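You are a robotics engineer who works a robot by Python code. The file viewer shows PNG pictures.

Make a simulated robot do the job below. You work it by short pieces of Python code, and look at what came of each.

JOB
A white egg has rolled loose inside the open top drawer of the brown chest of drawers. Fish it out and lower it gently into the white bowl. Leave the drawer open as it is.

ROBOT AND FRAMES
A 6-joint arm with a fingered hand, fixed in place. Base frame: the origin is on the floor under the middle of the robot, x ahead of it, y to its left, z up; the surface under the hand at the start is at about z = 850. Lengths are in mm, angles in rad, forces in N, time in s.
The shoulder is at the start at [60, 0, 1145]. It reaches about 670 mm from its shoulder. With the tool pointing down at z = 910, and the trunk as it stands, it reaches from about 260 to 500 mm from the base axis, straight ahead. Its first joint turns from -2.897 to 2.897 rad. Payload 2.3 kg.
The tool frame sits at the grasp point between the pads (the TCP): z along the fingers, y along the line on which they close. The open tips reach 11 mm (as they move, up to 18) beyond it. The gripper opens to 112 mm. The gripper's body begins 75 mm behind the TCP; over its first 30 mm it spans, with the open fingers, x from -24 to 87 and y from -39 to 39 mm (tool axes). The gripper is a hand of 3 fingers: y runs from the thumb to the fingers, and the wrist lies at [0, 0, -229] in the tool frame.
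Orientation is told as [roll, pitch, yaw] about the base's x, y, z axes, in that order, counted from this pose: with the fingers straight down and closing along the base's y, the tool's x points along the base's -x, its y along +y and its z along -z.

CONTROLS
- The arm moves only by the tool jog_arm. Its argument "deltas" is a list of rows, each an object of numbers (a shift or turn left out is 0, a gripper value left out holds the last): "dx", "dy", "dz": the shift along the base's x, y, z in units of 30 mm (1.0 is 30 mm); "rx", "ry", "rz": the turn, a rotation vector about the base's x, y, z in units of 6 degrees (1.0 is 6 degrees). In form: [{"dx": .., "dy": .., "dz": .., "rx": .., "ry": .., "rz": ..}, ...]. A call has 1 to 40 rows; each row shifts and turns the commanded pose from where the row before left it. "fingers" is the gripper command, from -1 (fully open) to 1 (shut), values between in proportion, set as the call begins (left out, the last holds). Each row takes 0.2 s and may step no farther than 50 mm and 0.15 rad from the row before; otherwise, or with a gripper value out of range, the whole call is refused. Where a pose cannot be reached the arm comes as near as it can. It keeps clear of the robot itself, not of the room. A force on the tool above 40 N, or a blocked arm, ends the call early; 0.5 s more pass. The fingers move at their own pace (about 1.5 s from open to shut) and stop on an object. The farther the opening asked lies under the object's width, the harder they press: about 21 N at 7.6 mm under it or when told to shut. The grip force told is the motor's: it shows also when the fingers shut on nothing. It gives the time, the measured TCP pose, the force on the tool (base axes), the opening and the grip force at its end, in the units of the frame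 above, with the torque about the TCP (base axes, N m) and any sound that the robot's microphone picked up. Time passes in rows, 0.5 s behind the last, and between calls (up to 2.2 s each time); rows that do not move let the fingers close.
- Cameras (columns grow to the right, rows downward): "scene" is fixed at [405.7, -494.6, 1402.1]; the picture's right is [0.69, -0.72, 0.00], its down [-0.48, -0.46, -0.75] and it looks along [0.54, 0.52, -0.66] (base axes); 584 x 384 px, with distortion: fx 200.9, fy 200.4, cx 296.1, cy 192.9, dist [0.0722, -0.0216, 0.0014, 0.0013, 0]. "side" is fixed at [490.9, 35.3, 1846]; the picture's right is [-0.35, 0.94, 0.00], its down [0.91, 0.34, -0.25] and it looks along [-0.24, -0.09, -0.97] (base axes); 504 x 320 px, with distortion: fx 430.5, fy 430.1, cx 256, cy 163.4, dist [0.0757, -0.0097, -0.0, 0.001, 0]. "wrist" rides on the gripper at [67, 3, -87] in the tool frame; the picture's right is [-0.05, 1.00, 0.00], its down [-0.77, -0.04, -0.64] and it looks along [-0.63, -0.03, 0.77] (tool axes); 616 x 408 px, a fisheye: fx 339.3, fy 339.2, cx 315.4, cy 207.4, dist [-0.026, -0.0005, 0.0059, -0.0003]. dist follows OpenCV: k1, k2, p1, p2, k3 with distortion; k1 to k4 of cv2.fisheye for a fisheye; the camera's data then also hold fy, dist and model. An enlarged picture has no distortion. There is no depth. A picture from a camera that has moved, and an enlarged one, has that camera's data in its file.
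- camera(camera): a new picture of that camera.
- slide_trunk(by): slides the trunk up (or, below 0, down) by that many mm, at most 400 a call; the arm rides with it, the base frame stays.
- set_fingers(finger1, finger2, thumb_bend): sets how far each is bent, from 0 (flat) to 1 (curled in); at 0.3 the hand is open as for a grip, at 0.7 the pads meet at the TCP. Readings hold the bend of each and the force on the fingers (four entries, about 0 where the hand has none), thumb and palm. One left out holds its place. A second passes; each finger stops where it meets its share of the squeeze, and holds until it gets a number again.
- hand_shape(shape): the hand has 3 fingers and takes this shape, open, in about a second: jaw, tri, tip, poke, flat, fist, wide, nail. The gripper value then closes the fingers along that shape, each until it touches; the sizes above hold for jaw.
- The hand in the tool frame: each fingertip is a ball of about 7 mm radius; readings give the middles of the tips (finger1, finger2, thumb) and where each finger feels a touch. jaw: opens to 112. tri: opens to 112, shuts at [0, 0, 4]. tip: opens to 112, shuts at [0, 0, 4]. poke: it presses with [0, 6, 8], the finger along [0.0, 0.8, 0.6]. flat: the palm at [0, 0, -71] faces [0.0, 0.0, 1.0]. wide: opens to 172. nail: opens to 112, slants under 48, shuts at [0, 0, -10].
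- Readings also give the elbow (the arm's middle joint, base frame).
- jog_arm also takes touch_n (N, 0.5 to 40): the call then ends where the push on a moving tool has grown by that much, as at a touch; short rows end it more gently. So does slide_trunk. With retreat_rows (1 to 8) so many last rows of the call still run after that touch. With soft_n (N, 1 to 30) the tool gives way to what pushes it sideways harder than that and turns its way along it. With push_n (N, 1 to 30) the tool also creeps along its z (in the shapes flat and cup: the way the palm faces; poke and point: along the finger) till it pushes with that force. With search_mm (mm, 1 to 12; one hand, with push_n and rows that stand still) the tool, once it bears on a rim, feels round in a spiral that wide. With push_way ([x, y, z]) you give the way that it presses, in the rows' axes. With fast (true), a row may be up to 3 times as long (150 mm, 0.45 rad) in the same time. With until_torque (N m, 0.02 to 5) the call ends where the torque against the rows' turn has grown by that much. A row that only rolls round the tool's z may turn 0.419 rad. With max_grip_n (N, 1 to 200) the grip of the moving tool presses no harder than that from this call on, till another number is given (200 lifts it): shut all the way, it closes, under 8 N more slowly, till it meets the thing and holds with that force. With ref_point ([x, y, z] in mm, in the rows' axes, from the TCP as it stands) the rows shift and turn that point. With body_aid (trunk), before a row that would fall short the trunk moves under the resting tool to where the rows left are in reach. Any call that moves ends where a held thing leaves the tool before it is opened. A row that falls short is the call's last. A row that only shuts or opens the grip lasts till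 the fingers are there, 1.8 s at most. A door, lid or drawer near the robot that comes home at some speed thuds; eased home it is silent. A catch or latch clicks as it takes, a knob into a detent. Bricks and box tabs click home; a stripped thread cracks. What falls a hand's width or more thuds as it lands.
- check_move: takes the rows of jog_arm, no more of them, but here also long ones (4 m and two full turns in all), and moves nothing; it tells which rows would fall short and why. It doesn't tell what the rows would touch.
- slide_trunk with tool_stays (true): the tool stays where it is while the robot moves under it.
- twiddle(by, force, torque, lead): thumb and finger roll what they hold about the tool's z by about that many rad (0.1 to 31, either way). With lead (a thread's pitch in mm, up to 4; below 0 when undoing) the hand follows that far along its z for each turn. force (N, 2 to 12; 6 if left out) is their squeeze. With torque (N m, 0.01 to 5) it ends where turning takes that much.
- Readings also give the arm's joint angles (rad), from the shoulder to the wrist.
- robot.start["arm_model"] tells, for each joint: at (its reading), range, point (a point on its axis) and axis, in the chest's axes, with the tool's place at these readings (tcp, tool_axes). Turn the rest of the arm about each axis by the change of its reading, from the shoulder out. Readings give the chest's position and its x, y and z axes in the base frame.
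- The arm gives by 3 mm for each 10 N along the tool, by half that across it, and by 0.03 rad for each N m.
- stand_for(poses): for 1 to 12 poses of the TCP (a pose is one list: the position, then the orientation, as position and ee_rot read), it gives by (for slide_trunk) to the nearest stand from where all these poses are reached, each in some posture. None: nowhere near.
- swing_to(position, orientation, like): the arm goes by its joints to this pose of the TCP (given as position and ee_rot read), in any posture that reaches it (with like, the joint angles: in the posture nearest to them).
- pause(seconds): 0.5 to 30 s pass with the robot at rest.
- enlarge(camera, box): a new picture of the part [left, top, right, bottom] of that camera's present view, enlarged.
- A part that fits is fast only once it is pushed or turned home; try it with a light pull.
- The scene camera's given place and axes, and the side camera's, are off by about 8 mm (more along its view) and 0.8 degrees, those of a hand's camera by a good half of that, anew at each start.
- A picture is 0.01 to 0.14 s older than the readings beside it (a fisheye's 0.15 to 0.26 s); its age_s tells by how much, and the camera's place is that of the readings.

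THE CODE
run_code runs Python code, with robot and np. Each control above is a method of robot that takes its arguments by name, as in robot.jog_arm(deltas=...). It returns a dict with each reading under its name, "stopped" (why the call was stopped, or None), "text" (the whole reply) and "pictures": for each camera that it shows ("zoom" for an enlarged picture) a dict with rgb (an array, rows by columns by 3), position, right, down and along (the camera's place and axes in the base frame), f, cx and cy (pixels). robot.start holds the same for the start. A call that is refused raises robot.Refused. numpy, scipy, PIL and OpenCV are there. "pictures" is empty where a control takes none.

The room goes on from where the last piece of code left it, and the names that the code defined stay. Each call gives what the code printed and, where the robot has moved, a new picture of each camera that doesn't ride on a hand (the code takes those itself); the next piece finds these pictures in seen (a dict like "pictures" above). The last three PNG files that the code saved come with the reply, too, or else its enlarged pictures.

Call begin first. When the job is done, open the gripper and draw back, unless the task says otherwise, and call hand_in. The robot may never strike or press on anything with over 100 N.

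Request:
begin()

```text
The code runs in /workdir/runs/start0.
t: 0.0
position: [304.6, 56.0, 1119.8]
ee_rot: [0.0, -0.001, -0.002]
wrist_force: [0.7, -0.1, 0.2]
moment: [-0.02, -0.02, -0.02]
grip_width: 112.1
grip_force: 0.1
shape: jaw
bend: [0.3, 0.3, 0.3]
finger forces: [0.1, 0.0, 0.1, 0.0, 0.0, 0.0]
fingertips: [[10.7, 61.7, 4.6], [-10.4, 62.4, 5.2], [-0.2, -62.7, 4.9]]
joint angles: [-0.215, 0.047, 0.0, 1.777, -0.463, 1.571, -1.82]
elbow: [100.9, 9.4, 1374.3]
trunk travel left (down, up): [-500.0, 90.0]
chest position: [-0.4, 1.2, 1145.1]
chest axes: [[1.0, 0.0, 0.0007], [0.0, 1.0, -0.0013], [-0.0007, 0.0013, 1.0]]
at 0 s; pictures: scene, side
```

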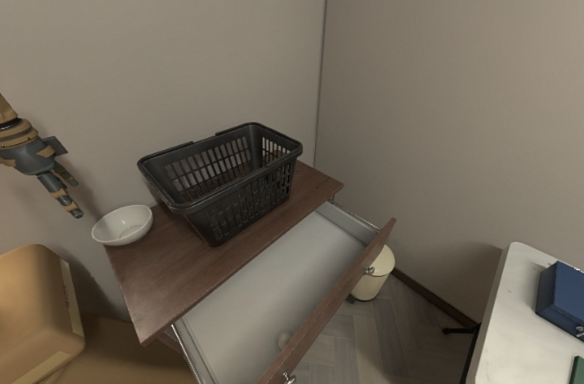

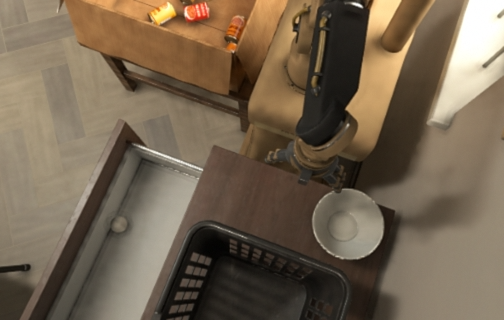

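```python
from PIL import Image
import cv2, json
print(robot.start.keys())
print(robot.start['arm_model'])
print(robot.start['text'])
def save(p,name,s=1):
    im=Image.fromarray(np.asarray(p['rgb']).astype('uint8'))
    if s!=1: im=im.resize((int(im.width*s),int(im.height*s)),Image.LANCZOS)
    im.save(name)
sc=robot.camera(camera='scene')['pictures']['scene']
sd=robot.camera(camera='side')['pictures']['side']
w=robot.camera(camera='wrist')['pictures']['wrist']
for p in (sc,sd,w): print({k:v for k,v in p.items() if k!='rgb'})
save(sc,'sc.png',2.5);save(sd,'sd.png',3);save(w,'w.png',2)
```

```text
dict_keys(['stopped', 'text', 't', 'position', 'ee_rot', 'wrist_force', 'moment', 'grip_width', 'grip_force', 'shape', 'bend', 'finger forces', 'fingertips', 'joint angles', 'elbow', 'trunk travel left (down, up)', 'chest position', 'chest axes', 'pictures', 'arm_model'])
{'at': [-0.21415, 0.0466, 0.0, 1.77622, -0.46269, 1.57097, -1.81968], 'range': [[-2.86234, 2.86234], [-1.46608, 2.05949], [0.0, 0.0], [0.03491, 2.56563], [-2.86234, 2.86234], [-2.86234, 2.86234], [-3.00197, 3.00197]], 'point': [[60.7, -1.3, -141.2], [60.8, -1.5, 0.1], [63.9, -0.9, 68.6], [100.6, 6.8, 227.2], [171.9, 22.3, 239.4], [307.8, 51.9, 203.5], [307.8, 52.1, 133.5]], 'axis': [[-0.0007, 0.0013, -1.0], [-0.2125, 0.9772, 0.0014], [0.0, 0.0, 0.0], [-0.2125, 0.9772, 0.0014], [0.9461, 0.2061, -0.2497], [0.2141, 0.8403, -0.498], [-0.0003, 0.0026, -1.0]], 'slides': [False, False, False, False, False, False, False], 'tcp': [307.7, 52.5, -25.2], 'tool_axes': [[-1.0, 0.0012, 0.0003], [0.0012, 1.0, 0.0026], [-0.0003, 0.0026, -1.0]]}
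t: 0.0
position: [304.6, 56.0, 1119.8]
ee_rot: [0.0, -0.001, -0.002]
wrist_force: [0.7, -0.1, 0.2]
moment: [-0.02, -0.02, -0.02]
grip_width: 112.1
grip_force: 0.1
shape: jaw
bend: [0.3, 0.3, 0.3]
finger forces: [0.1, 0.0, 0.1, 0.0, 0.0, 0.0]
fingertips: [[10.7, 61.7, 4.6], [-10.4, 62.4, 5.2], [-0.2, -62.7, 4.9]]
joint angles: [-0.215, 0.047, 0.0, 1.777, -0.463, 1.571, -1.82]
elbow: [100.9, 9.4, 1374.3]
trunk travel left (down, up): [-500.0, 90.0]
chest position: [-0.4, 1.2, 1145.1]
chest axes: [[1.0, 0.0, 0.0007], [0.0, 1.0, -0.0013], [-0.0007, 0.0013, 1.0]]
{'position': array([ 405.7, -494.6, 1402.1]), 'right': array([ 0.692 , -0.7219,  0.    ]), 'down': array([-0.4773, -0.4575, -0.7502]), 'along': array([ 0.5416,  0.5192, -0.6612]), 'f': 200.9, 'cx': 296.1, 'cy': 192.9, 'fy': 200.4, 'dist': array([ 0.0722, -0.0216,  0.0014,  0.0013,  0.    ]), 'model': 'radial', 'age_s': 0.093}
{'position': array([ 490.9,   35.3, 1846. ]), 'right': array([-0.3536,  0.9354,  0.    ]), 'down': array([ 0.9052,  0.3422, -0.252 ]), 'along': array([-0.2357, -0.0891, -0.9677]), 'f': 430.5, 'cx': 256.0, 'cy': 163.4, 'fy': 430.1, 'dist': array([ 0.0757, -0.0097, -0.    ,  0.001 ,  0.    ]), 'model': 'radial', 'age_s': 0.08}
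{'position': array([ 238. ,   58.2, 1206.3]), 'right': array([ 4.850e-02,  9.989e-01, -4.000e-04]), 'down': array([ 0.7694, -0.0371,  0.6377]), 'along': array([ 0.6369, -0.0312, -0.7703]), 'f': 339.3, 'cx': 315.4, 'cy': 207.4, 'fy': 339.2, 'dist': array([-0.026 , -0.0005,  0.0059, -0.0003]), 'model': 'fisheye', 'age_s': 0.214}
at 0 s; pictures: sc.png, sd.png, w.png
```

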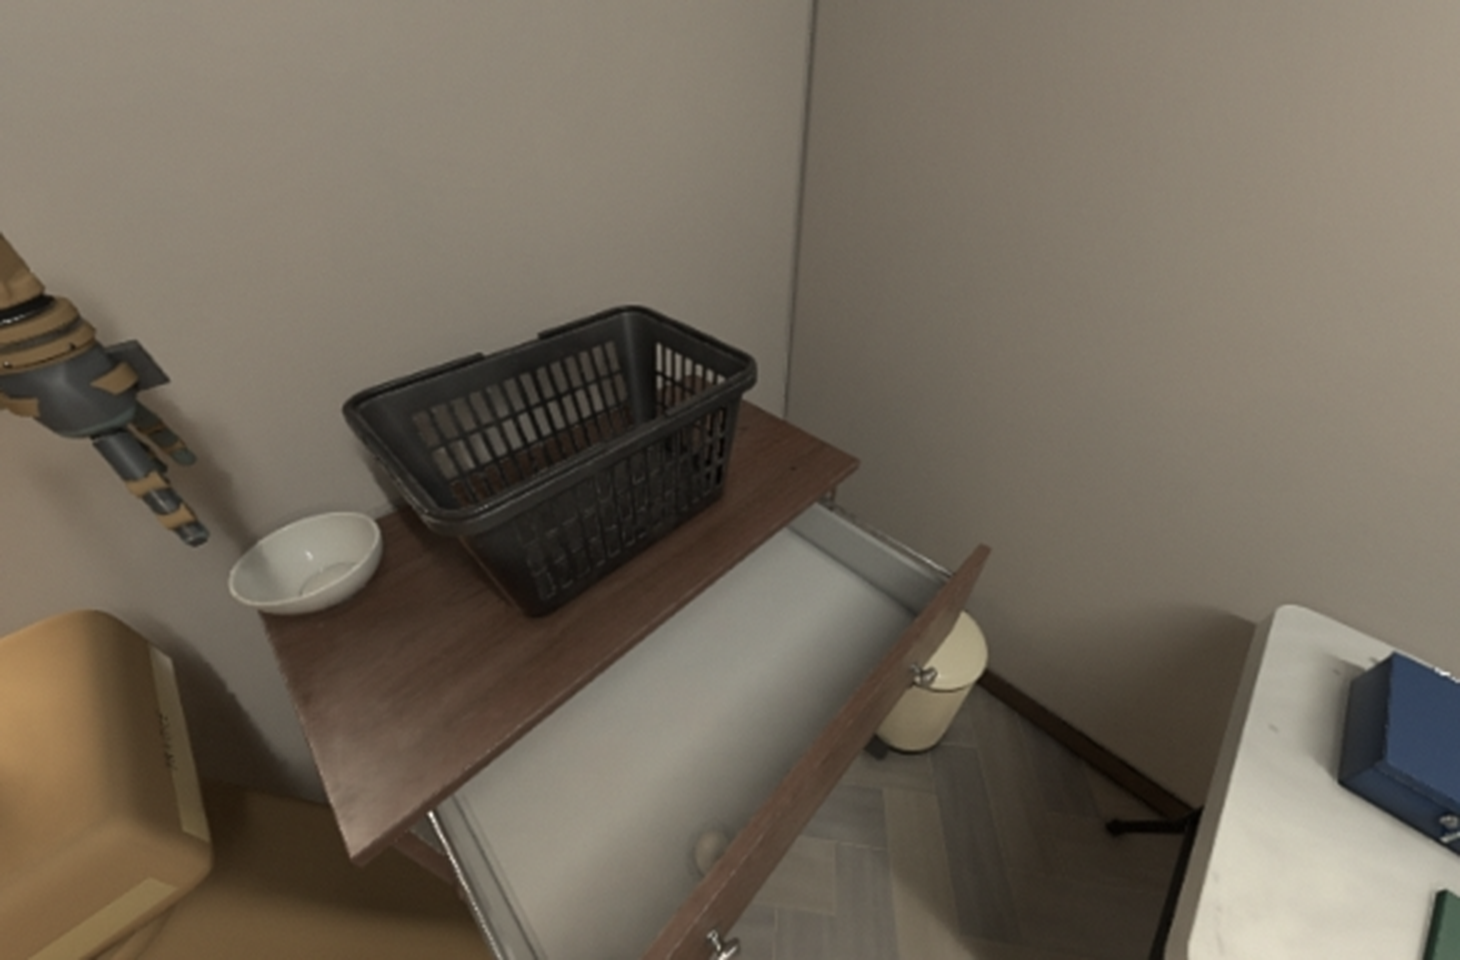

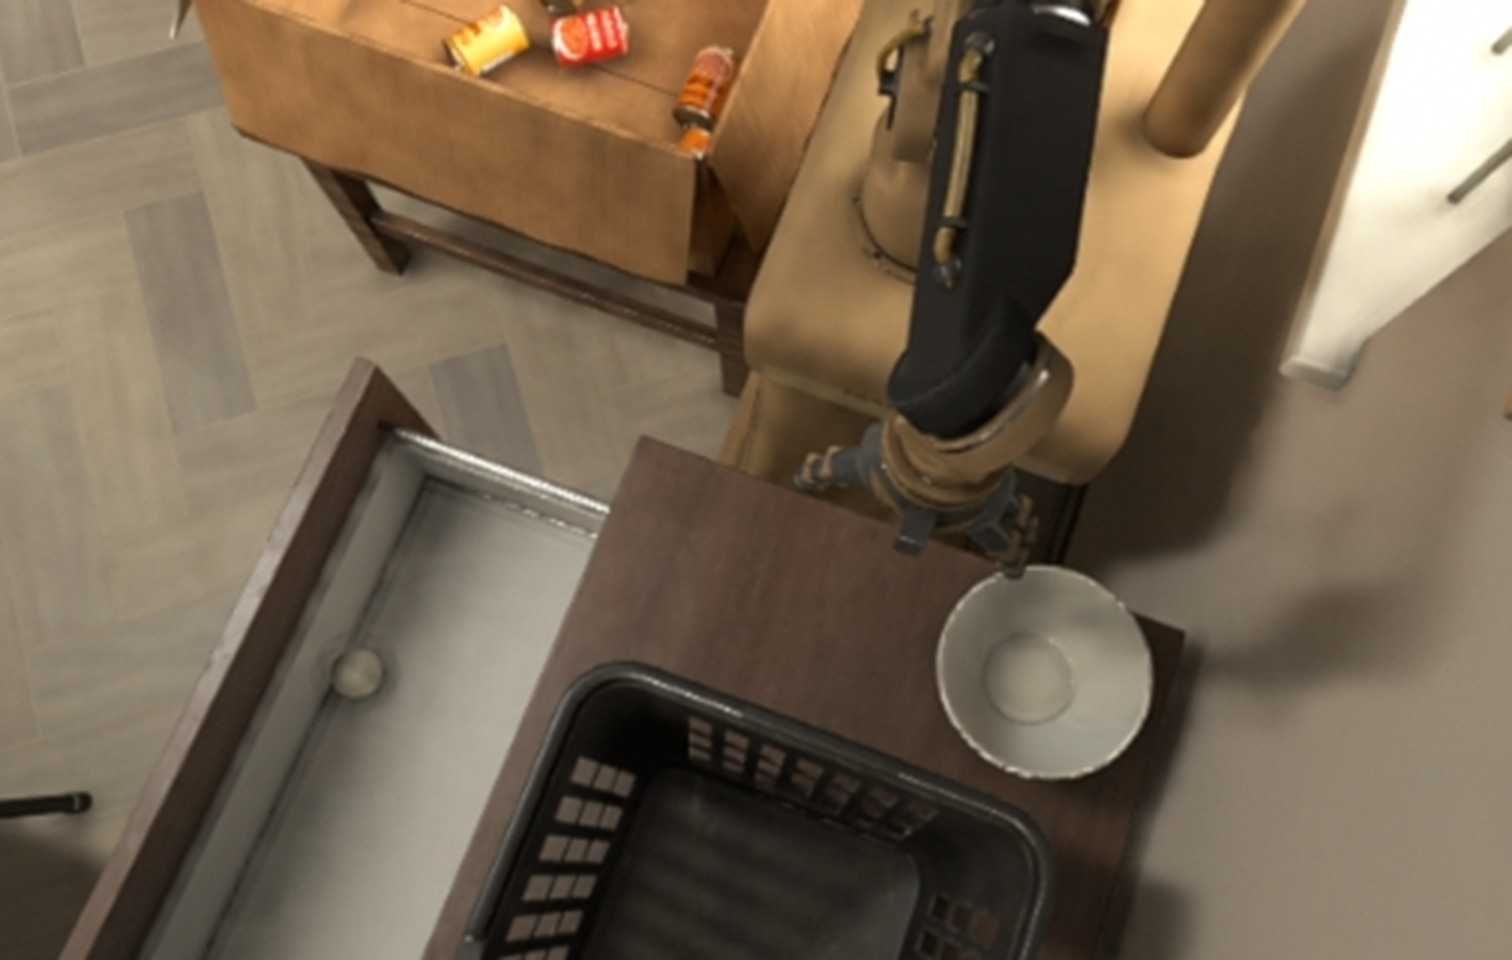

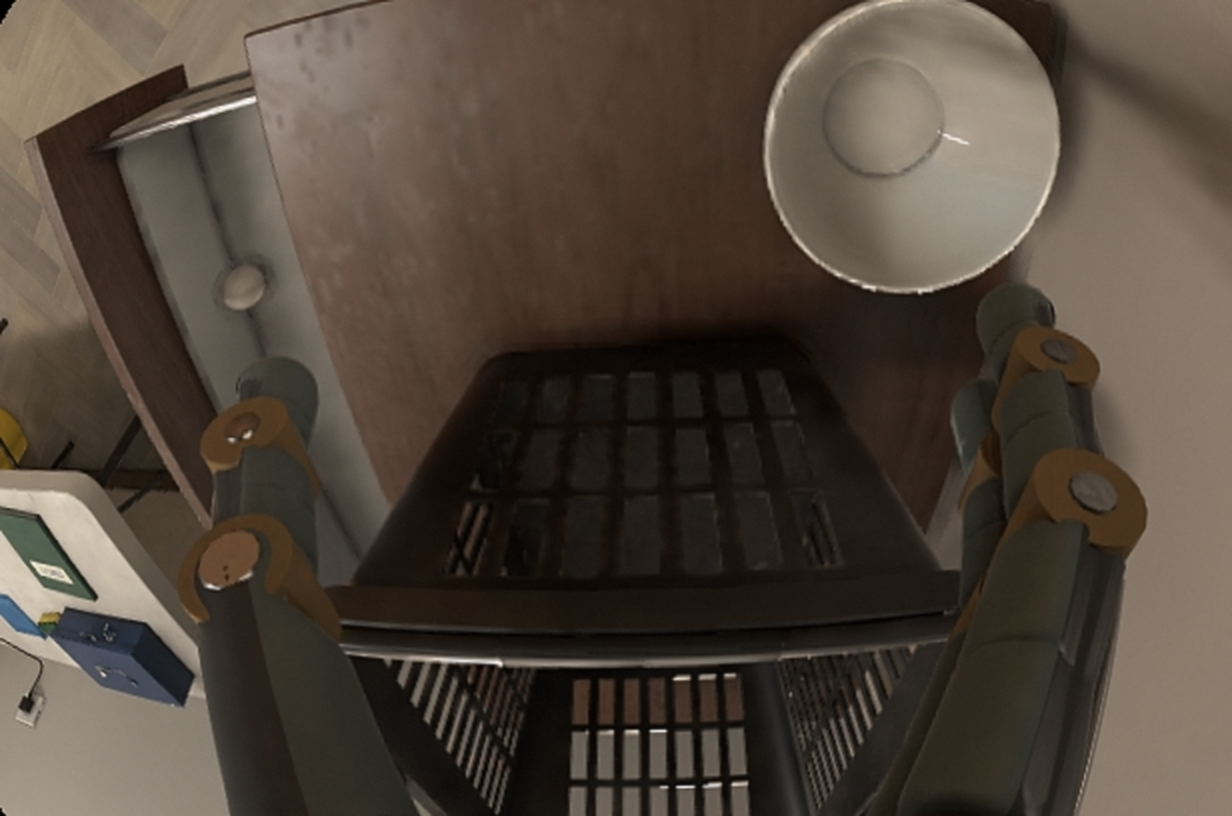

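```python
def Kof(p): return np.array([[p['f'],0,p['cx']],[0,p.get('fy',p['f']),p['cy']],[0,0,1.]])
def Rof(p): return np.array([p['right'],p['down'],p['along']],float)
def ray(p,u,v):
    pt=np.array([[[u,v]]],float)
    if p.get('model')=='fisheye': n=cv2.fisheye.undistortPoints(pt,Kof(p),np.array(p['dist'],float))[0,0]
    elif 'dist' in p and p['dist'] is not None: n=cv2.undistortPointsIter(pt,Kof(p),np.array(p['dist'],float),None,None,(3,100,1e-9))[0,0]
    else: n=np.array([(u-p['cx'])/p['f'],(v-p['cy'])/p.get('fy',p['f'])])
    d=Rof(p).T@np.array([n[0],n[1],1]); return np.array(p['position'],float),d/np.linalg.norm(d)
def proj(p,X):
    X=np.atleast_2d(np.array(X,float)); c=(X-np.array(p['position']))@Rof(p).T
    if p.get('model')=='fisheye':
        r=np.hypot(c[:,0],c[:,1]); th=np.arctan2(r,c[:,2]); k=p['dist']
        td=th*(1+k[0]*th**2+k[1]*th**4+k[2]*th**6+k[3]*th**8)
        return np.c_[p['cx']+p['f']*td*c[:,0]/r,p['cy']+p['fy']*td*c[:,1]/r]
    d=np.array(p['dist'],float) if 'dist' in p and p['dist'] is not None else np.zeros(5)
    return cv2.projectPoints(c.reshape(-1,1,3),np.zeros(3),np.zeros(3),Kof(p),d)[0][:,0]
def onz(p,u,v,z):
    o,d=ray(p,u,v); return o+d*(z-o[2])/d[2]
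def tri(*obs):
    A=np.zeros((3,3));b=np.zeros(3);rs=[ray(*o) for o in obs]
    for o,d in rs:
        M=np.eye(3)-np.outer(d,d);A+=M;b+=M@o
    X=np.linalg.solve(A,b)
    return X.round(1),[round(float(np.linalg.norm(np.cross(X-o,d))),1) for o,d in rs]
def S(p,u,v,s): return (p,(u+.5)/s-.5,(v+.5)/s-.5)
np.set_printoptions(suppress=True,precision=2,linewidth=160)
print('egg',tri(S(sc,710,852,2.5),S(sd,357,673,3),S(w,244,287,2)))
print('top corner near front',tri(S(sc,353,857,2.5),S(sd,642,436,3),S(w,246,36,2)))
print('drawer front corner',tri(S(sd,376,364,3),S(w,37,140,2)), tri(S(sd,360,357,3),S(w,26,141,2)))
print('bowl bottom',tri(S(sc,327,580,2.5),S(sd,1028,677,3),S(w,883,117,2)))
print('bowl rim c',tri(S(sc,306,562,2.5),S(sd,1045,671,3),S(w,912,143,2)))
print('drawer inner floor corner',tri(S(sd,425,477,3),S(w,188,118,2)))
print('drawer inner top corner',tri(S(sd,390,432,3),S(w,105,145,2)))
print('basket corner',tri(S(sc,450,520,2.5),S(sd,597,677,3)))
for u,v in [(353,857),(858,462),(262,612)]: print(onz(*S(sc,u,v,2.5),850))
for u,v in [(642,436),(425,955),(1186,632)]: print(onz(*S(sd,u,v,3),850))
z1=robot.enlarge(camera='side',box=[70,180,170,260])['pictures']['zoom']
z2=robot.enlarge(camera='scene',box=[235,300,335,380])['pictures']['zoom']
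z3=robot.enlarge(camera='wrist',box=[60,90,190,200])['pictures']['zoom']
print({k:(v if k!='rgb' else v.shape) for k,v in z1.items()})
```

```text
egg (array([ 498.6, -352.3,  668.6]), [5.9, 9.2, 6.1])
top corner near front (array([ 251.6, -161.2,  851.3]), [13.1, 11.3, 5.3])
drawer front corner (array([ 259.8, -404.1,  815.9]), [6.7, 6.7]) (array([ 257.4, -420.8,  813.3]), [5.8, 5.8])
bowl bottom (array([327.2, 182.3, 865.8]), [13.0, 9.5, 5.8])
bowl rim c (array([326.1, 184.7, 905. ]), [10.3, 9.3, 3.0])
drawer inner floor corner (array([ 308.7, -386.2,  632.5]), [10.7, 10.7])
drawer inner top corner (array([ 295.7, -396.2,  745.7]), [5.4, 5.4])
basket corner (array([ 451.5,  -90.7, 1080.8]), [5.4, 5.4])
[ 264.23 -158.38  850.  ]
[1038.59 -169.43  850.  ]
[270.25 202.09 850.  ]
[ 241.47 -168.35  850.  ]
[ 658.8  -166.06  850.  ]
[239.72 282.64 850.  ]
{'position': array([ 490.9,   35.3, 1846. ]), 'right': array([-0.35,  0.94,  0.  ]), 'down': array([ 0.91,  0.34, -0.25]), 'along': array([-0.24, -0.09, -0.97]), 'f': 1723.3, 'cx': 790.7, 'cy': -65.7, 'age_s': 0.08, 'rgb': (319, 504, 3)}
at 0 s; pictures: 005_zoom.png, 006_zoom.png, 007_zoom.png
```

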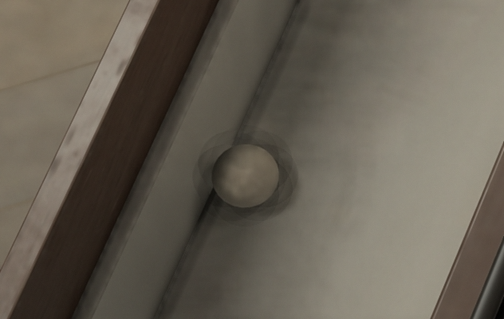

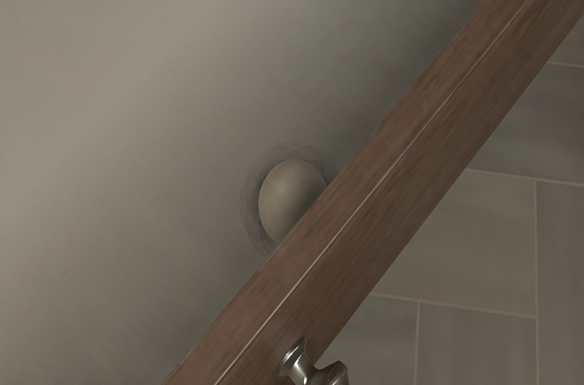

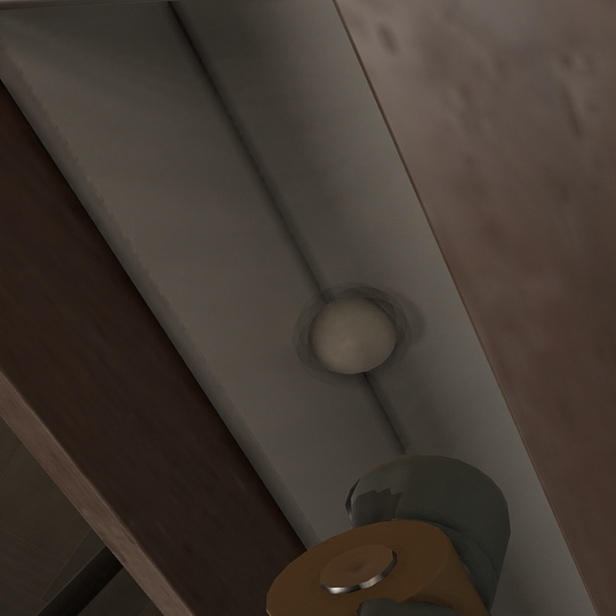

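```python
from scipy.spatial.transform import Rotation as Rot
R0=np.diag([-1.,1,-1])
def Rt(e): return Rot.from_euler('xyz',e).as_matrix()@R0
def eul(R): return Rot.from_matrix(R@R0.T).as_euler('xyz')
last=robot.start
def show(r):
    global last
    last=r
    print({k:r.get(k) for k in ['t','stopped','position','ee_rot','wrist_force','grip_width','grip_force','finger forces','joint angles','elbow','chest position']})
    for l in r['text'].split('\n'):
        if any(s in l.lower() for s in ['sound','heard','touch','short','thud','crack']): print('  !',l)
    return r
def rows_to(p,R=None,step=20,astep=0.08,frm=None):
    p0,Ra=(np.array(last['position']),Rt(last['ee_rot'])) if frm is None else frm
    d=np.array(p,float)-p0
    rv=np.zeros(3) if R is None else Rot.from_matrix(R@Ra.T).as_rotvec()
    n=int(max(1,np.ceil(np.linalg.norm(d)/step),np.ceil(np.linalg.norm(rv)/astep)))
    a=d/n/30; b=rv/n/np.radians(6)
    return [dict(dx=float(a[0]),dy=float(a[1]),dz=float(a[2]),rx=float(b[0]),ry=float(b[1]),rz=float(b[2])) for _ in range(n)]
def go(p,R=None,step=20,astep=0.08,**kw):
    return show(robot.jog_arm(deltas=rows_to(p,R,step,astep),**kw))
def cam(n): return robot.camera(camera=n)['pictures'][n]
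rows=rows_to([310,-260,1110])
print(robot.check_move(deltas=rows)['text'])
go([310,-260,1110])
robot.pause(seconds=0.5)
w1=cam('wrist');save(w1,'w.png',2)
```

```text
every row is in reach
fingertips at the last pose, as now bent (base frame): [[302.0, -200.0, 1105.0], [322.0, -200.0, 1105.0], [312.0, -325.0, 1106.0]]
{'t': 4.3, 'stopped': None, 'position': [312.2, -262.4, 1110.3], 'ee_rot': [0.0, 0.001, 0.0], 'wrist_force': [0.3, -0.5, 0.7], 'grip_width': 112.1, 'grip_force': 0.0, 'finger forces': [0.0, 0.1, 0.0, 0.0, 0.0, 0.0], 'joint angles': [0.805, 0.59, 0.0, 1.026, -0.585, 1.848, -2.96], 'elbow': [162.7, -111.5, 1318.9], 'chest position': [-0.4, 1.0, 1144.6]}
at 5 s; pictures: scene, side, w.png
```

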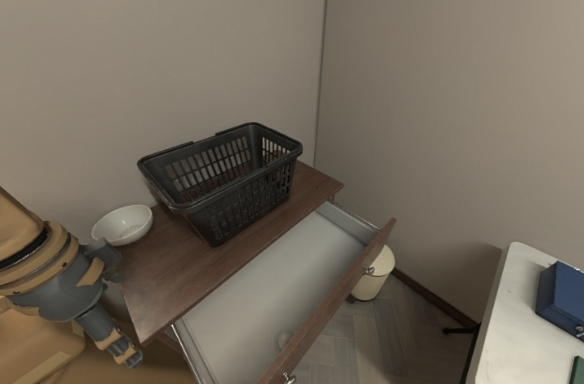

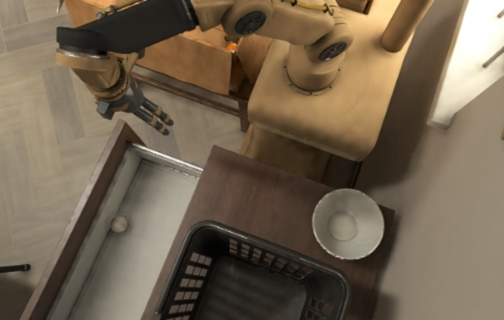

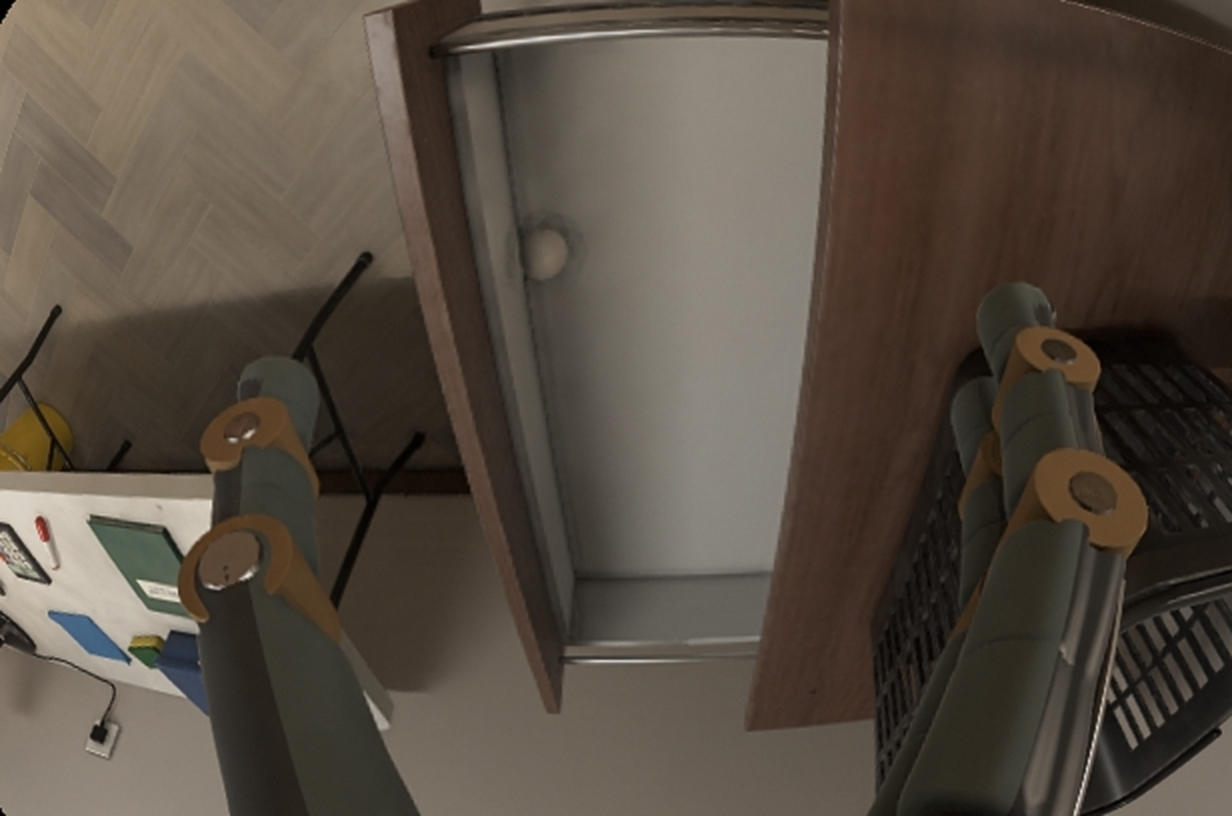

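```python
am=robot.start['arm_model']
AT=np.array(am['at']);PT=np.array(am['point']);AX=np.array(am['axis']);RNG=np.array(am['range'])
def fk(q,cz=1145.):
    R=np.eye(3);t=np.zeros(3);pts=[]
    for i in range(7):
        pts.append(R@PT[i]+t+[0,0,cz])
        if i==2: continue
        Ri=Rot.from_rotvec(AX[i]/np.linalg.norm(AX[i])*(q[i]-AT[i])).as_matrix()
        t=t+R@(PT[i]-Ri@PT[i]);R=R@Ri
    return R@np.array(am['tcp'])+t+[0,0,cz],R@np.array(am['tool_axes']).T,np.array(pts)
p,R,pts=fk(last['joint angles']);print(p,eul(R),pts)
for q4 in (0.035,0.1,0.2,0.3,0.4,0.5,0.6,0.8):
    q=AT.copy();q[3]=q4;_,_,pts=fk(q);print(q4,np.linalg.norm(pts[5]-pts[1]))
print('egg',tri(S(w,244,287,2),S(w1,546,253,2)))
print('top corner',tri(S(w,246,36,2),S(sd,642,436,3)))
print('front panel corner',tri(S(w,37,140,2),S(w1,396,9,2)),tri(S(w,26,141,2),S(w1,364,14,2)))
print('rail end',tri(S(w,100,148,2),S(w1,433,50,2)))
print('far top corner',tri(S(sc,858,462,2.5),S(w1,748,730,2)))
print('far panel corner',tri(S(sc,980,545,2.5),S(w1,559,713,2)))
z1=robot.enlarge(camera='side',box=[40,10,200,150])['pictures']['zoom']
z2=robot.enlarge(camera='scene',box=[0,200,200,384])['pictures']['zoom']
z3=robot.enlarge(camera='wrist',box=[230,85,320,170])['pictures']['zoom']
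```

```text
[ 313.35 -264.21 1109.75] [ 0.  0. -0.] [[  60.7    -1.3  1003.8 ]
 [  60.79   -1.49 1145.1 ]
 [  87.25  -29.01 1202.06]
 [ 166.34 -111.41 1318.31]
 [ 214.12 -161.1  1345.17]
 [ 313.57 -264.54 1338.45]
 [ 313.53 -264.44 1268.45]]
0.035 440.9921487447215
0.1 442.4576973970262
0.2 443.8009193530474
0.3 444.03656649345896
0.4 443.16404711933706
0.5 441.1855521147992
0.6 438.1060497494593
0.8 428.67770581076314
egg (array([ 496.4, -345.6,  667.3]), [0.5, 0.5])
top corner (array([ 243.9, -166.9,  841.1]), [5.4, 5.4])
front panel corner (array([ 262.4, -387.5,  825.7]), [2.3, 2.3]) (array([ 260.7, -409.1,  819.3]), [1.2, 1.2])
rail end (array([ 298., -391.,  754.]), [1.7, 1.7])
far top corner (array([1053.1, -156.8,  843.6]), [7.9, 7.9])
far panel corner (array([1032.6, -393. ,  822.4]), [5.1, 5.1])
at 5 s; pictures: 013_zoom.png, 014_zoom.png, 015_zoom.png
```

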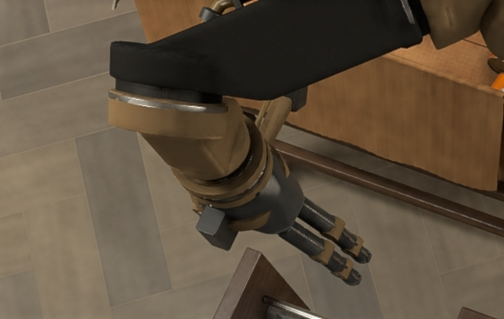

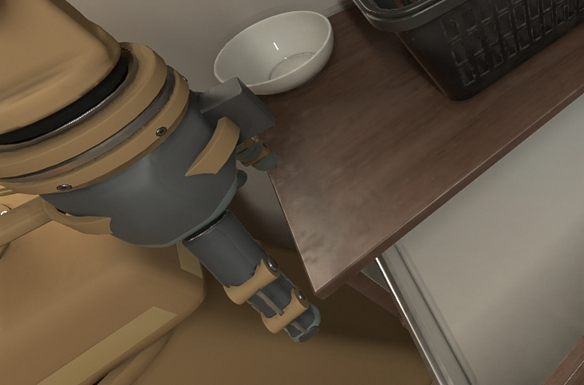

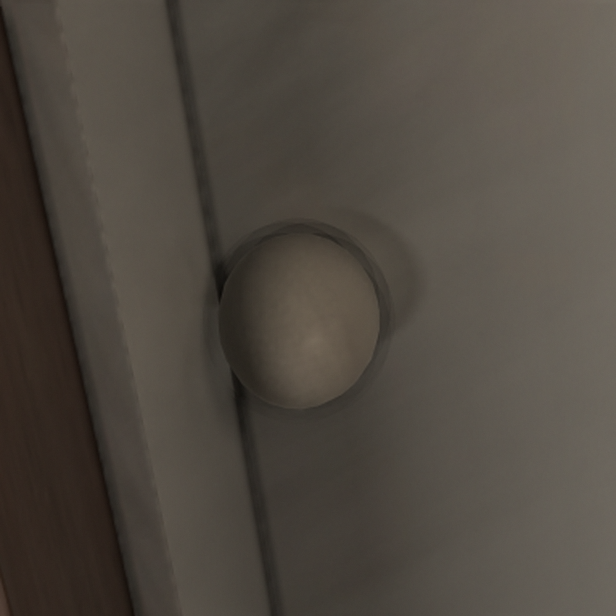

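```python
print({k:(v if k!='rgb' else v.shape) for k,v in z3.items()})
sd1=cam('side')
zz=robot.enlarge(camera='side',box=[200,0,440,200])['pictures']['zoom']
save(zz,'z.png',2.5)
for u,v in [(250,115),(262,127),(360,160),(378,145),(290,10)]: print(onz(sd1,u,v,1000), onz(sd1,u,v,900))
zs=robot.enlarge(camera='scene',box=[0,200,200,384])['pictures']['zoom']
print(robot.check_move(deltas=rows_to([250,-300,1110],Rt([0,0,-1.6]),step=50,astep=.15))['text'])
print(robot.check_move(deltas=rows_to([250,-300,1110],Rt([0,0,1.6]),step=50,astep=.15))['text'])
```

```text
{'position': array([ 244. , -259.4, 1197.4]), 'right': array([ 0.05,  1.  , -0.  ]), 'down': array([ 0.77, -0.04,  0.64]), 'along': array([ 0.64, -0.03, -0.77]), 'f': 2161.1, 'cx': 584.9, 'cy': 847.1, 'age_s': 0.207, 'rgb': (616, 616, 3)}
[ 191.41  -91.33 1000.  ] [ 156.01 -106.3   900.  ]
[ 207.36  -58.58 1000.  ] [173.84 -69.68 900.  ]
[ 203.72  151.85 1000.  ] [169.78 165.63 900.  ]
[ 160.55  176.41 1000.  ] [121.5  193.09 900.  ]
[ -70.4   -96.53 1000.  ] [-136.74 -112.11  900.  ]
every row is in reach
fingertips at the last pose, as now bent (base frame): [[311.0, -292.0, 1105.0], [311.0, -312.0, 1105.0], [186.0, -298.0, 1106.0]]
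would fall short: row 1, 2, 3, 4, 5, 6, 7, 8, 9, 10, 11 (row 1: joint 6 at its end (1 is at the shoulder); short by 5.0 mm and 0.087 rad; another posture of the arm reaches the last pose; with body_aid the robot looks for a place from which the rows are in reach)
fingertips at the last pose, as now bent (base frame): [[187.0, -312.0, 1105.0], [187.0, -292.0, 1105.0], [312.0, -298.0, 1106.0]]
at 5 s; pictures: scene, side, z.png
```

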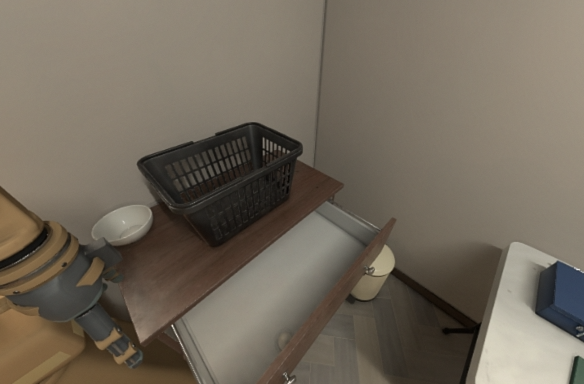

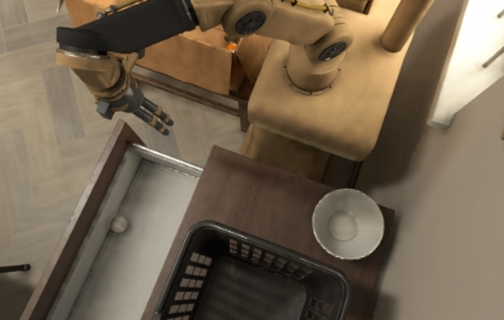

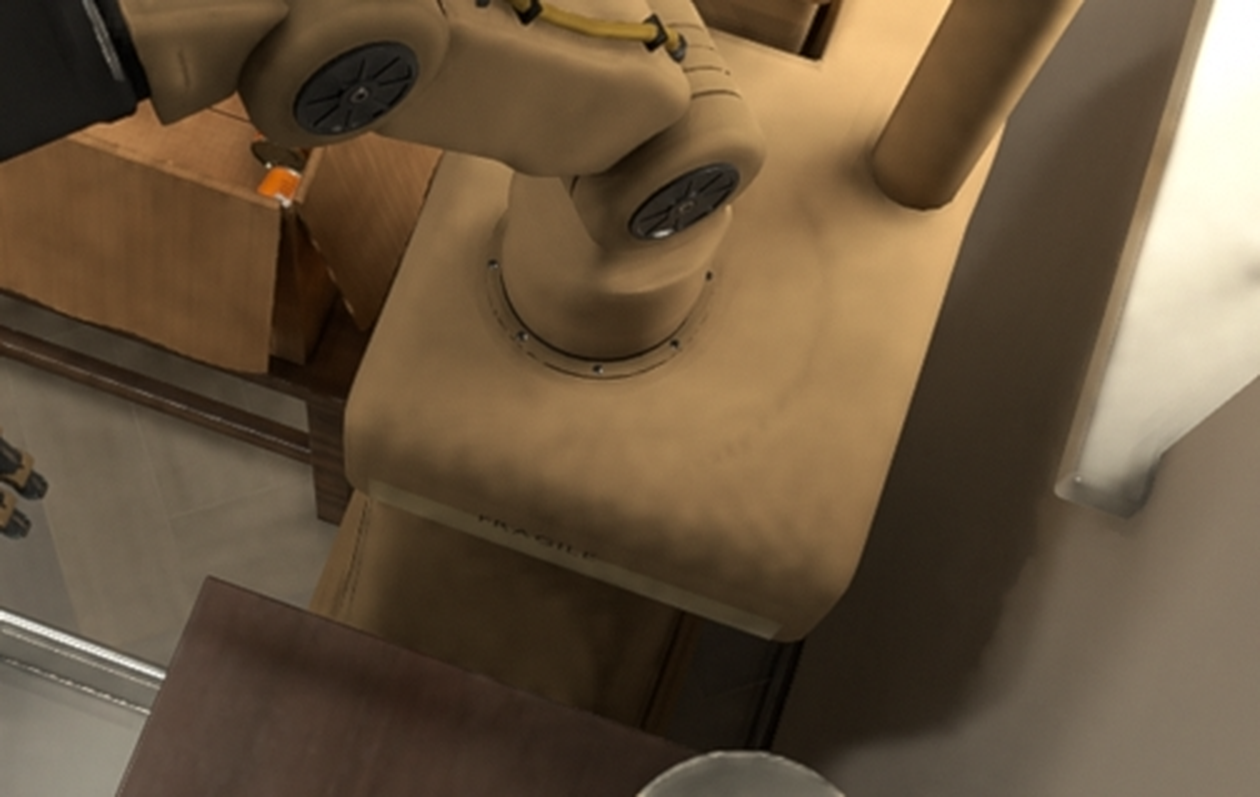

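```python
egg=np.array([496.4,-345.6,667.3])
def look(name,X=None,half=45):
    robot.pause(seconds=0.6)
    p=cam('wrist');save(p,name+'.png',2)
    u,v=proj(p,egg if X is None else X)[0]
    z=robot.enlarge(camera='wrist',box=[int(max(0,u-half)),int(max(0,v-half)),int(min(616,u+half)),int(min(408,v+half))])['pictures']['zoom']
    save(z,name+'z.png')
    return p,z
go([340,-285,930],Rt([0,0,-0.3]))
w2,w2z=look('w2',half=40)
```

```text
{'t': 7.2, 'stopped': None, 'position': [341.4, -284.9, 930.3], 'ee_rot': [0.004, 0.003, -0.301], 'wrist_force': [-0.9, 1.1, 0.1], 'grip_width': 112.1, 'grip_force': 0.0, 'finger forces': [0.1, 0.1, 0.0, 0.0, 0.0, 0.0], 'joint angles': [0.794, 0.986, 0.0, 1.154, -0.323, 1.182, -2.388], 'elbow': [203.5, -146.6, 1246.0], 'chest position': [-0.2, 0.7, 1144.6]}
at 8 s; pictures: scene, side, w2.png, w2z.png
```

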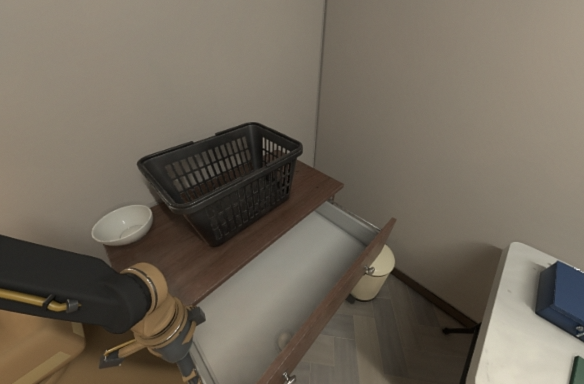

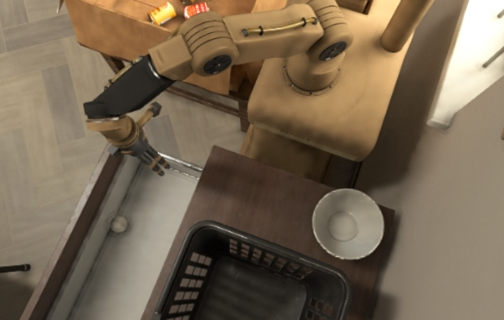

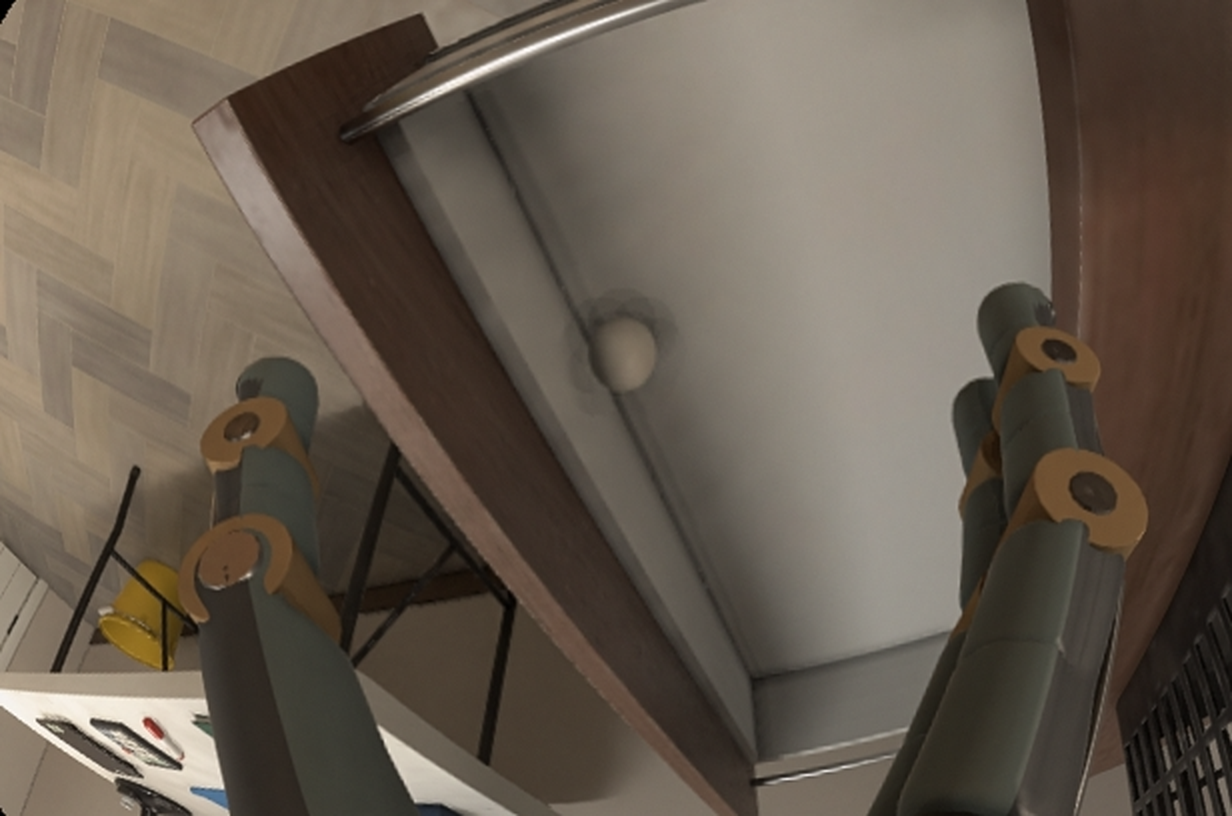

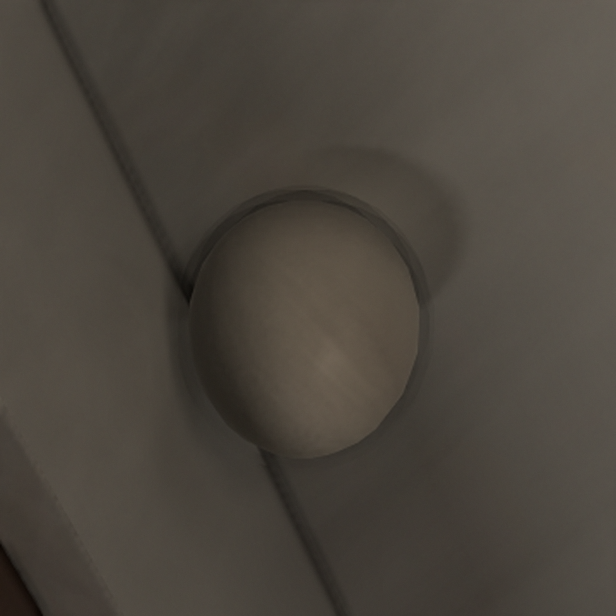

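```python
w1z=z3
Rn=Rot.from_euler('y',-0.25).as_matrix()@Rt([0,0,-1.3])
rows=rows_to([420,-290,870],Rn)
print(robot.check_move(deltas=rows)['text'])
go([420,-290,870],Rn)
w3,w3z=look('w3',half=40)
print(w2z['f'],w3z['f'])
```

```text
every row is in reach
fingertips at the last pose, as now bent (base frame): [[474.0, -264.0, 879.0], [479.0, -284.0, 881.0], [360.0, -308.0, 852.0]]
{'t': 11.0, 'stopped': None, 'position': [418.3, -291.6, 870.6], 'ee_rot': [0.239, -0.071, -1.312], 'wrist_force': [-0.1, 0.6, -0.3], 'grip_width': 112.1, 'grip_force': 0.0, 'finger forces': [0.0, 0.1, 0.0, 0.0, 0.1, 0.0], 'joint angles': [0.763, 1.267, 0.0, 0.894, -0.021, 0.942, -1.424], 'elbow': [222.7, -155.4, 1185.0], 'chest position': [-0.2, 0.8, 1144.6]}
2297.9 2297.9
at 12 s; pictures: scene, side, w3.png, w3z.png
```

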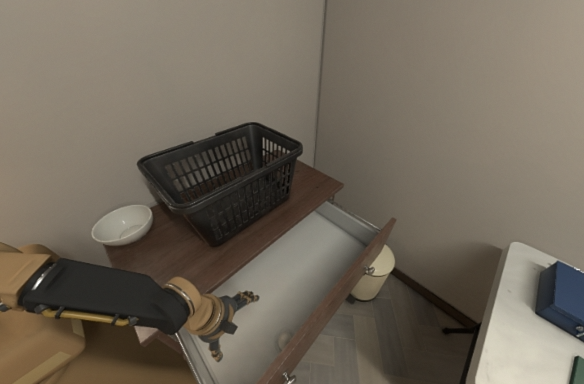

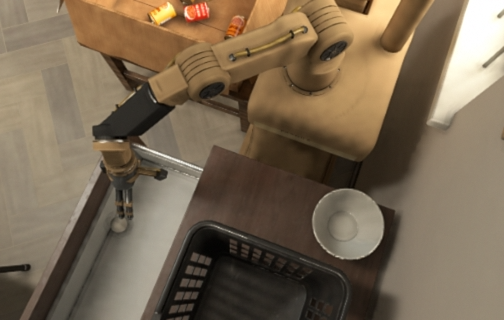

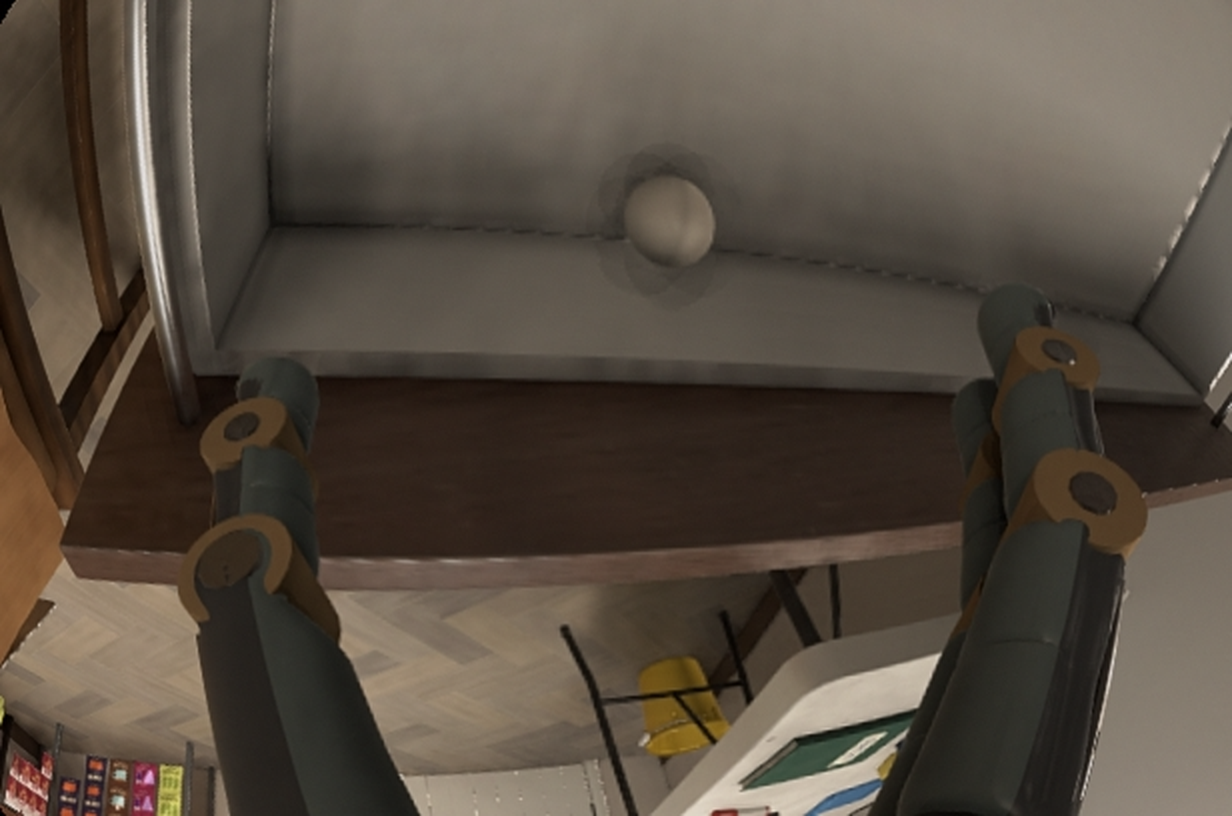

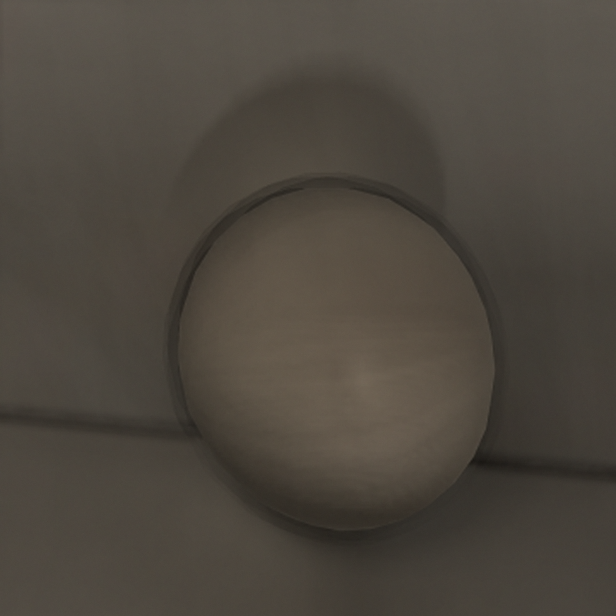

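```python
from scipy.optimize import least_squares, minimize
sil=[(w3z,[(180,345),(195,270),(240,217),(320,188),(390,200),(450,245),(485,310),(494,370),(480,445),(430,503),(350,529),(290,518),(225,470),(190,410)]),
(w2z,[(190,315),(205,262),(245,218),(300,200),(360,212),(400,250),(419,310),(412,370),(380,425),(340,451),(305,458),(260,445),(215,400),(195,360)]),
(w1z,[(220,320),(232,275),(262,243),(300,233),(345,248),(372,280),(380,320),(368,365),(335,400),(300,409),(260,397),(230,363)])]
def fitegg(sil,x0):
    n=len(sil)
    def res(x):
        c=x[:3];a,b=x[3:5];ax=np.array([np.sin(x[5])*np.cos(x[6]),np.sin(x[5])*np.sin(x[6]),np.cos(x[5])])
        M=np.eye(3)/b+np.outer(ax,ax)*(1/a-1/b);out=[]
        for k,(p,pts) in enumerate(sil):
            off=x[7+3*k:10+3*k]
            for u,v in pts:
                o,d=ray(p,u,v);o2=M@(o+off-c);d2=M@d;d2/=np.linalg.norm(d2)
                out.append((np.linalg.norm(np.cross(o2,d2))-1)*b)
            out+=list(off*0.1)
        return out
    s=least_squares(res,list(x0)+[0]*3*n);x=s.x
    return x,s.cost,np.array([np.sin(x[5])*np.cos(x[6]),np.sin(x[5])*np.sin(x[6]),np.cos(x[5])])
for th,ph in [(0.1,0),(1.5,0),(1.5,1.5),(1.5,-.8)]:
    print(fitegg(sil,list(egg)+[28,21,th,ph]))
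print('floor corner near',tri(S(w2,468,95,2),S(w3,272,225,2)))
print('floor corner far',tri(S(w1,576,580,2),S(w2,753,680,2),S(w3,1135,323,2)))
print('rail end',tri(S(w1,433,50,2),S(w2,343,135,2),S(w3,189,420,2)))
print('panel corner in',tri(S(w1,396,9,2),S(w2,227,98,2),S(w3,61,545,2)))
print('panel corner out',tri(S(w1,364,14,2),S(w2,193,124,2),S(w3,74,577,2)))
def fitline(obs,x0):
    # line along x: y=y0+k(x-500), z=z0
    def res(x):
        P=np.array([500,x[0],x[1]]);D=np.array([1,x[2],0]);out=[]
        for ob in obs:
            o,d=ray(*ob);n=np.cross(d,D);out.append((P-o)@n/np.linalg.norm(n))
        return out
    s=least_squares(res,x0);return s.x.round(3),s.fun.round(1)
print('floor/wall',fitline([S(w3,280,225,2),S(w3,590,238,2),S(w3,760,253,2),S(w3,960,289,2),S(w2,480,120,2),S(w2,580,322,2),S(w2,625,415,2),S(w2,745,665,2),S(w1,497,60,2),S(w1,573,570,2),(w3z,5,414),(w3z,610,472),(w2z,47,5),(w2z,340,608),(w1z,173,5),(w1z,278,610)],[-370,640,0]))
print('inner wall top/panel',fitline([S(w3,340,377,2),S(w3,640,381,2),S(w3,900,392,2),S(w2,385,150,2),S(w2,550,460,2),S(w2,745,755,2),S(w1,447,70,2),S(w1,560,640,2)],[-390,740,0]))
print('panel top inner',fitline([S(w3,100,548,2),S(w3,600,553,2),S(w3,900,527,2),S(w2,232,105,2),S(w2,440,460,2),S(w2,740,805,2),S(w1,397,12,2),S(w1,559,710,2)],[-390,820,0]))
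print('top edge',fitline([S(w,250,60,2),S(w,320,320,2),S(w,385,495,2),S(w2,1068,10,2),S(w2,1080,250,2),S(w1,843,10,2),S(w1,748,728,2)],[-165,850,0]))
```

```text
(array([ 498.71, -347.6 ,  667.38,   28.53,   20.98,   -0.01,   -0.98,   -2.62,    0.88,   -1.1 ,    1.13,   -0.48,    0.67,    1.48,   -0.4 ,    0.43]), np.float64(0.7115261387991392), array([-0.01,  0.01,  1.  ]))
(array([ 498.71, -347.6 ,  667.38,   28.53,   20.98,   -3.15,   -0.98,   -2.62,    0.88,   -1.1 ,    1.13,   -0.48,    0.67,    1.48,   -0.4 ,    0.43]), np.float64(0.7115261386443742), array([ 0.01, -0.01, -1.  ]))
(array([ 493.32, -344.88,  678.36,   20.37,   22.39,    1.46,    1.15,   -4.88,    0.26,    1.47,    3.73,   -0.82,   -1.75,    1.15,    0.57,    0.29]), np.float64(2.9567562411352193), array([0.41, 0.91, 0.11]))
(array([ 498.71, -347.6 ,  667.38,   28.53,   20.98,   -0.01,   -0.98,   -2.62,    0.88,   -1.1 ,    1.13,   -0.48,    0.67,    1.48,   -0.4 ,    0.43]), np.float64(0.7115261386031558), array([-0.01,  0.01,  1.  ]))
floor corner near (array([ 313.8, -365.9,  662.2]), [2.0, 2.0])
floor corner far (array([ 979.2, -367.4,  650.7]), [2.2, 3.9, 4.1])
rail end (array([ 296. , -389.7,  765.8]), [2.4, 1.1, 1.9])
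panel corner in (array([ 260.8, -389.6,  825.8]), [2.1, 1.3, 1.8])
panel corner out (array([ 259.9, -406.9,  826.4]), [0.9, 0.4, 0.5])
floor/wall (array([-369.57,  650.72,    0.  ]), array([ 0.3, -0.3,  1.2, -1.8, -1. ,  1.1,  1.6,  2.3, -0.2, -2.3, -0.4, -0.3, -0.4,  0.4, -0.6,  0.3]))
inner wall top/panel (array([-385.98,  746.79,    0.  ]), array([ 0.6,  0.7, -0.8,  0.5, -3.6,  2.3,  1.4, -1.1]))
panel top inner (array([-386.24,  829.53,    0.01]), array([ 1.1, -0.6, -0.8,  0. , -4.5,  6.4,  2. , -3.7]))
top edge (array([-155.07,  854.18,    0.  ]), array([ 0.2,  0.1, -0.3,  0.6, -0.8, -0. ,  0.2]))
at 12 s; pictures: none, as the robot has not moved
```

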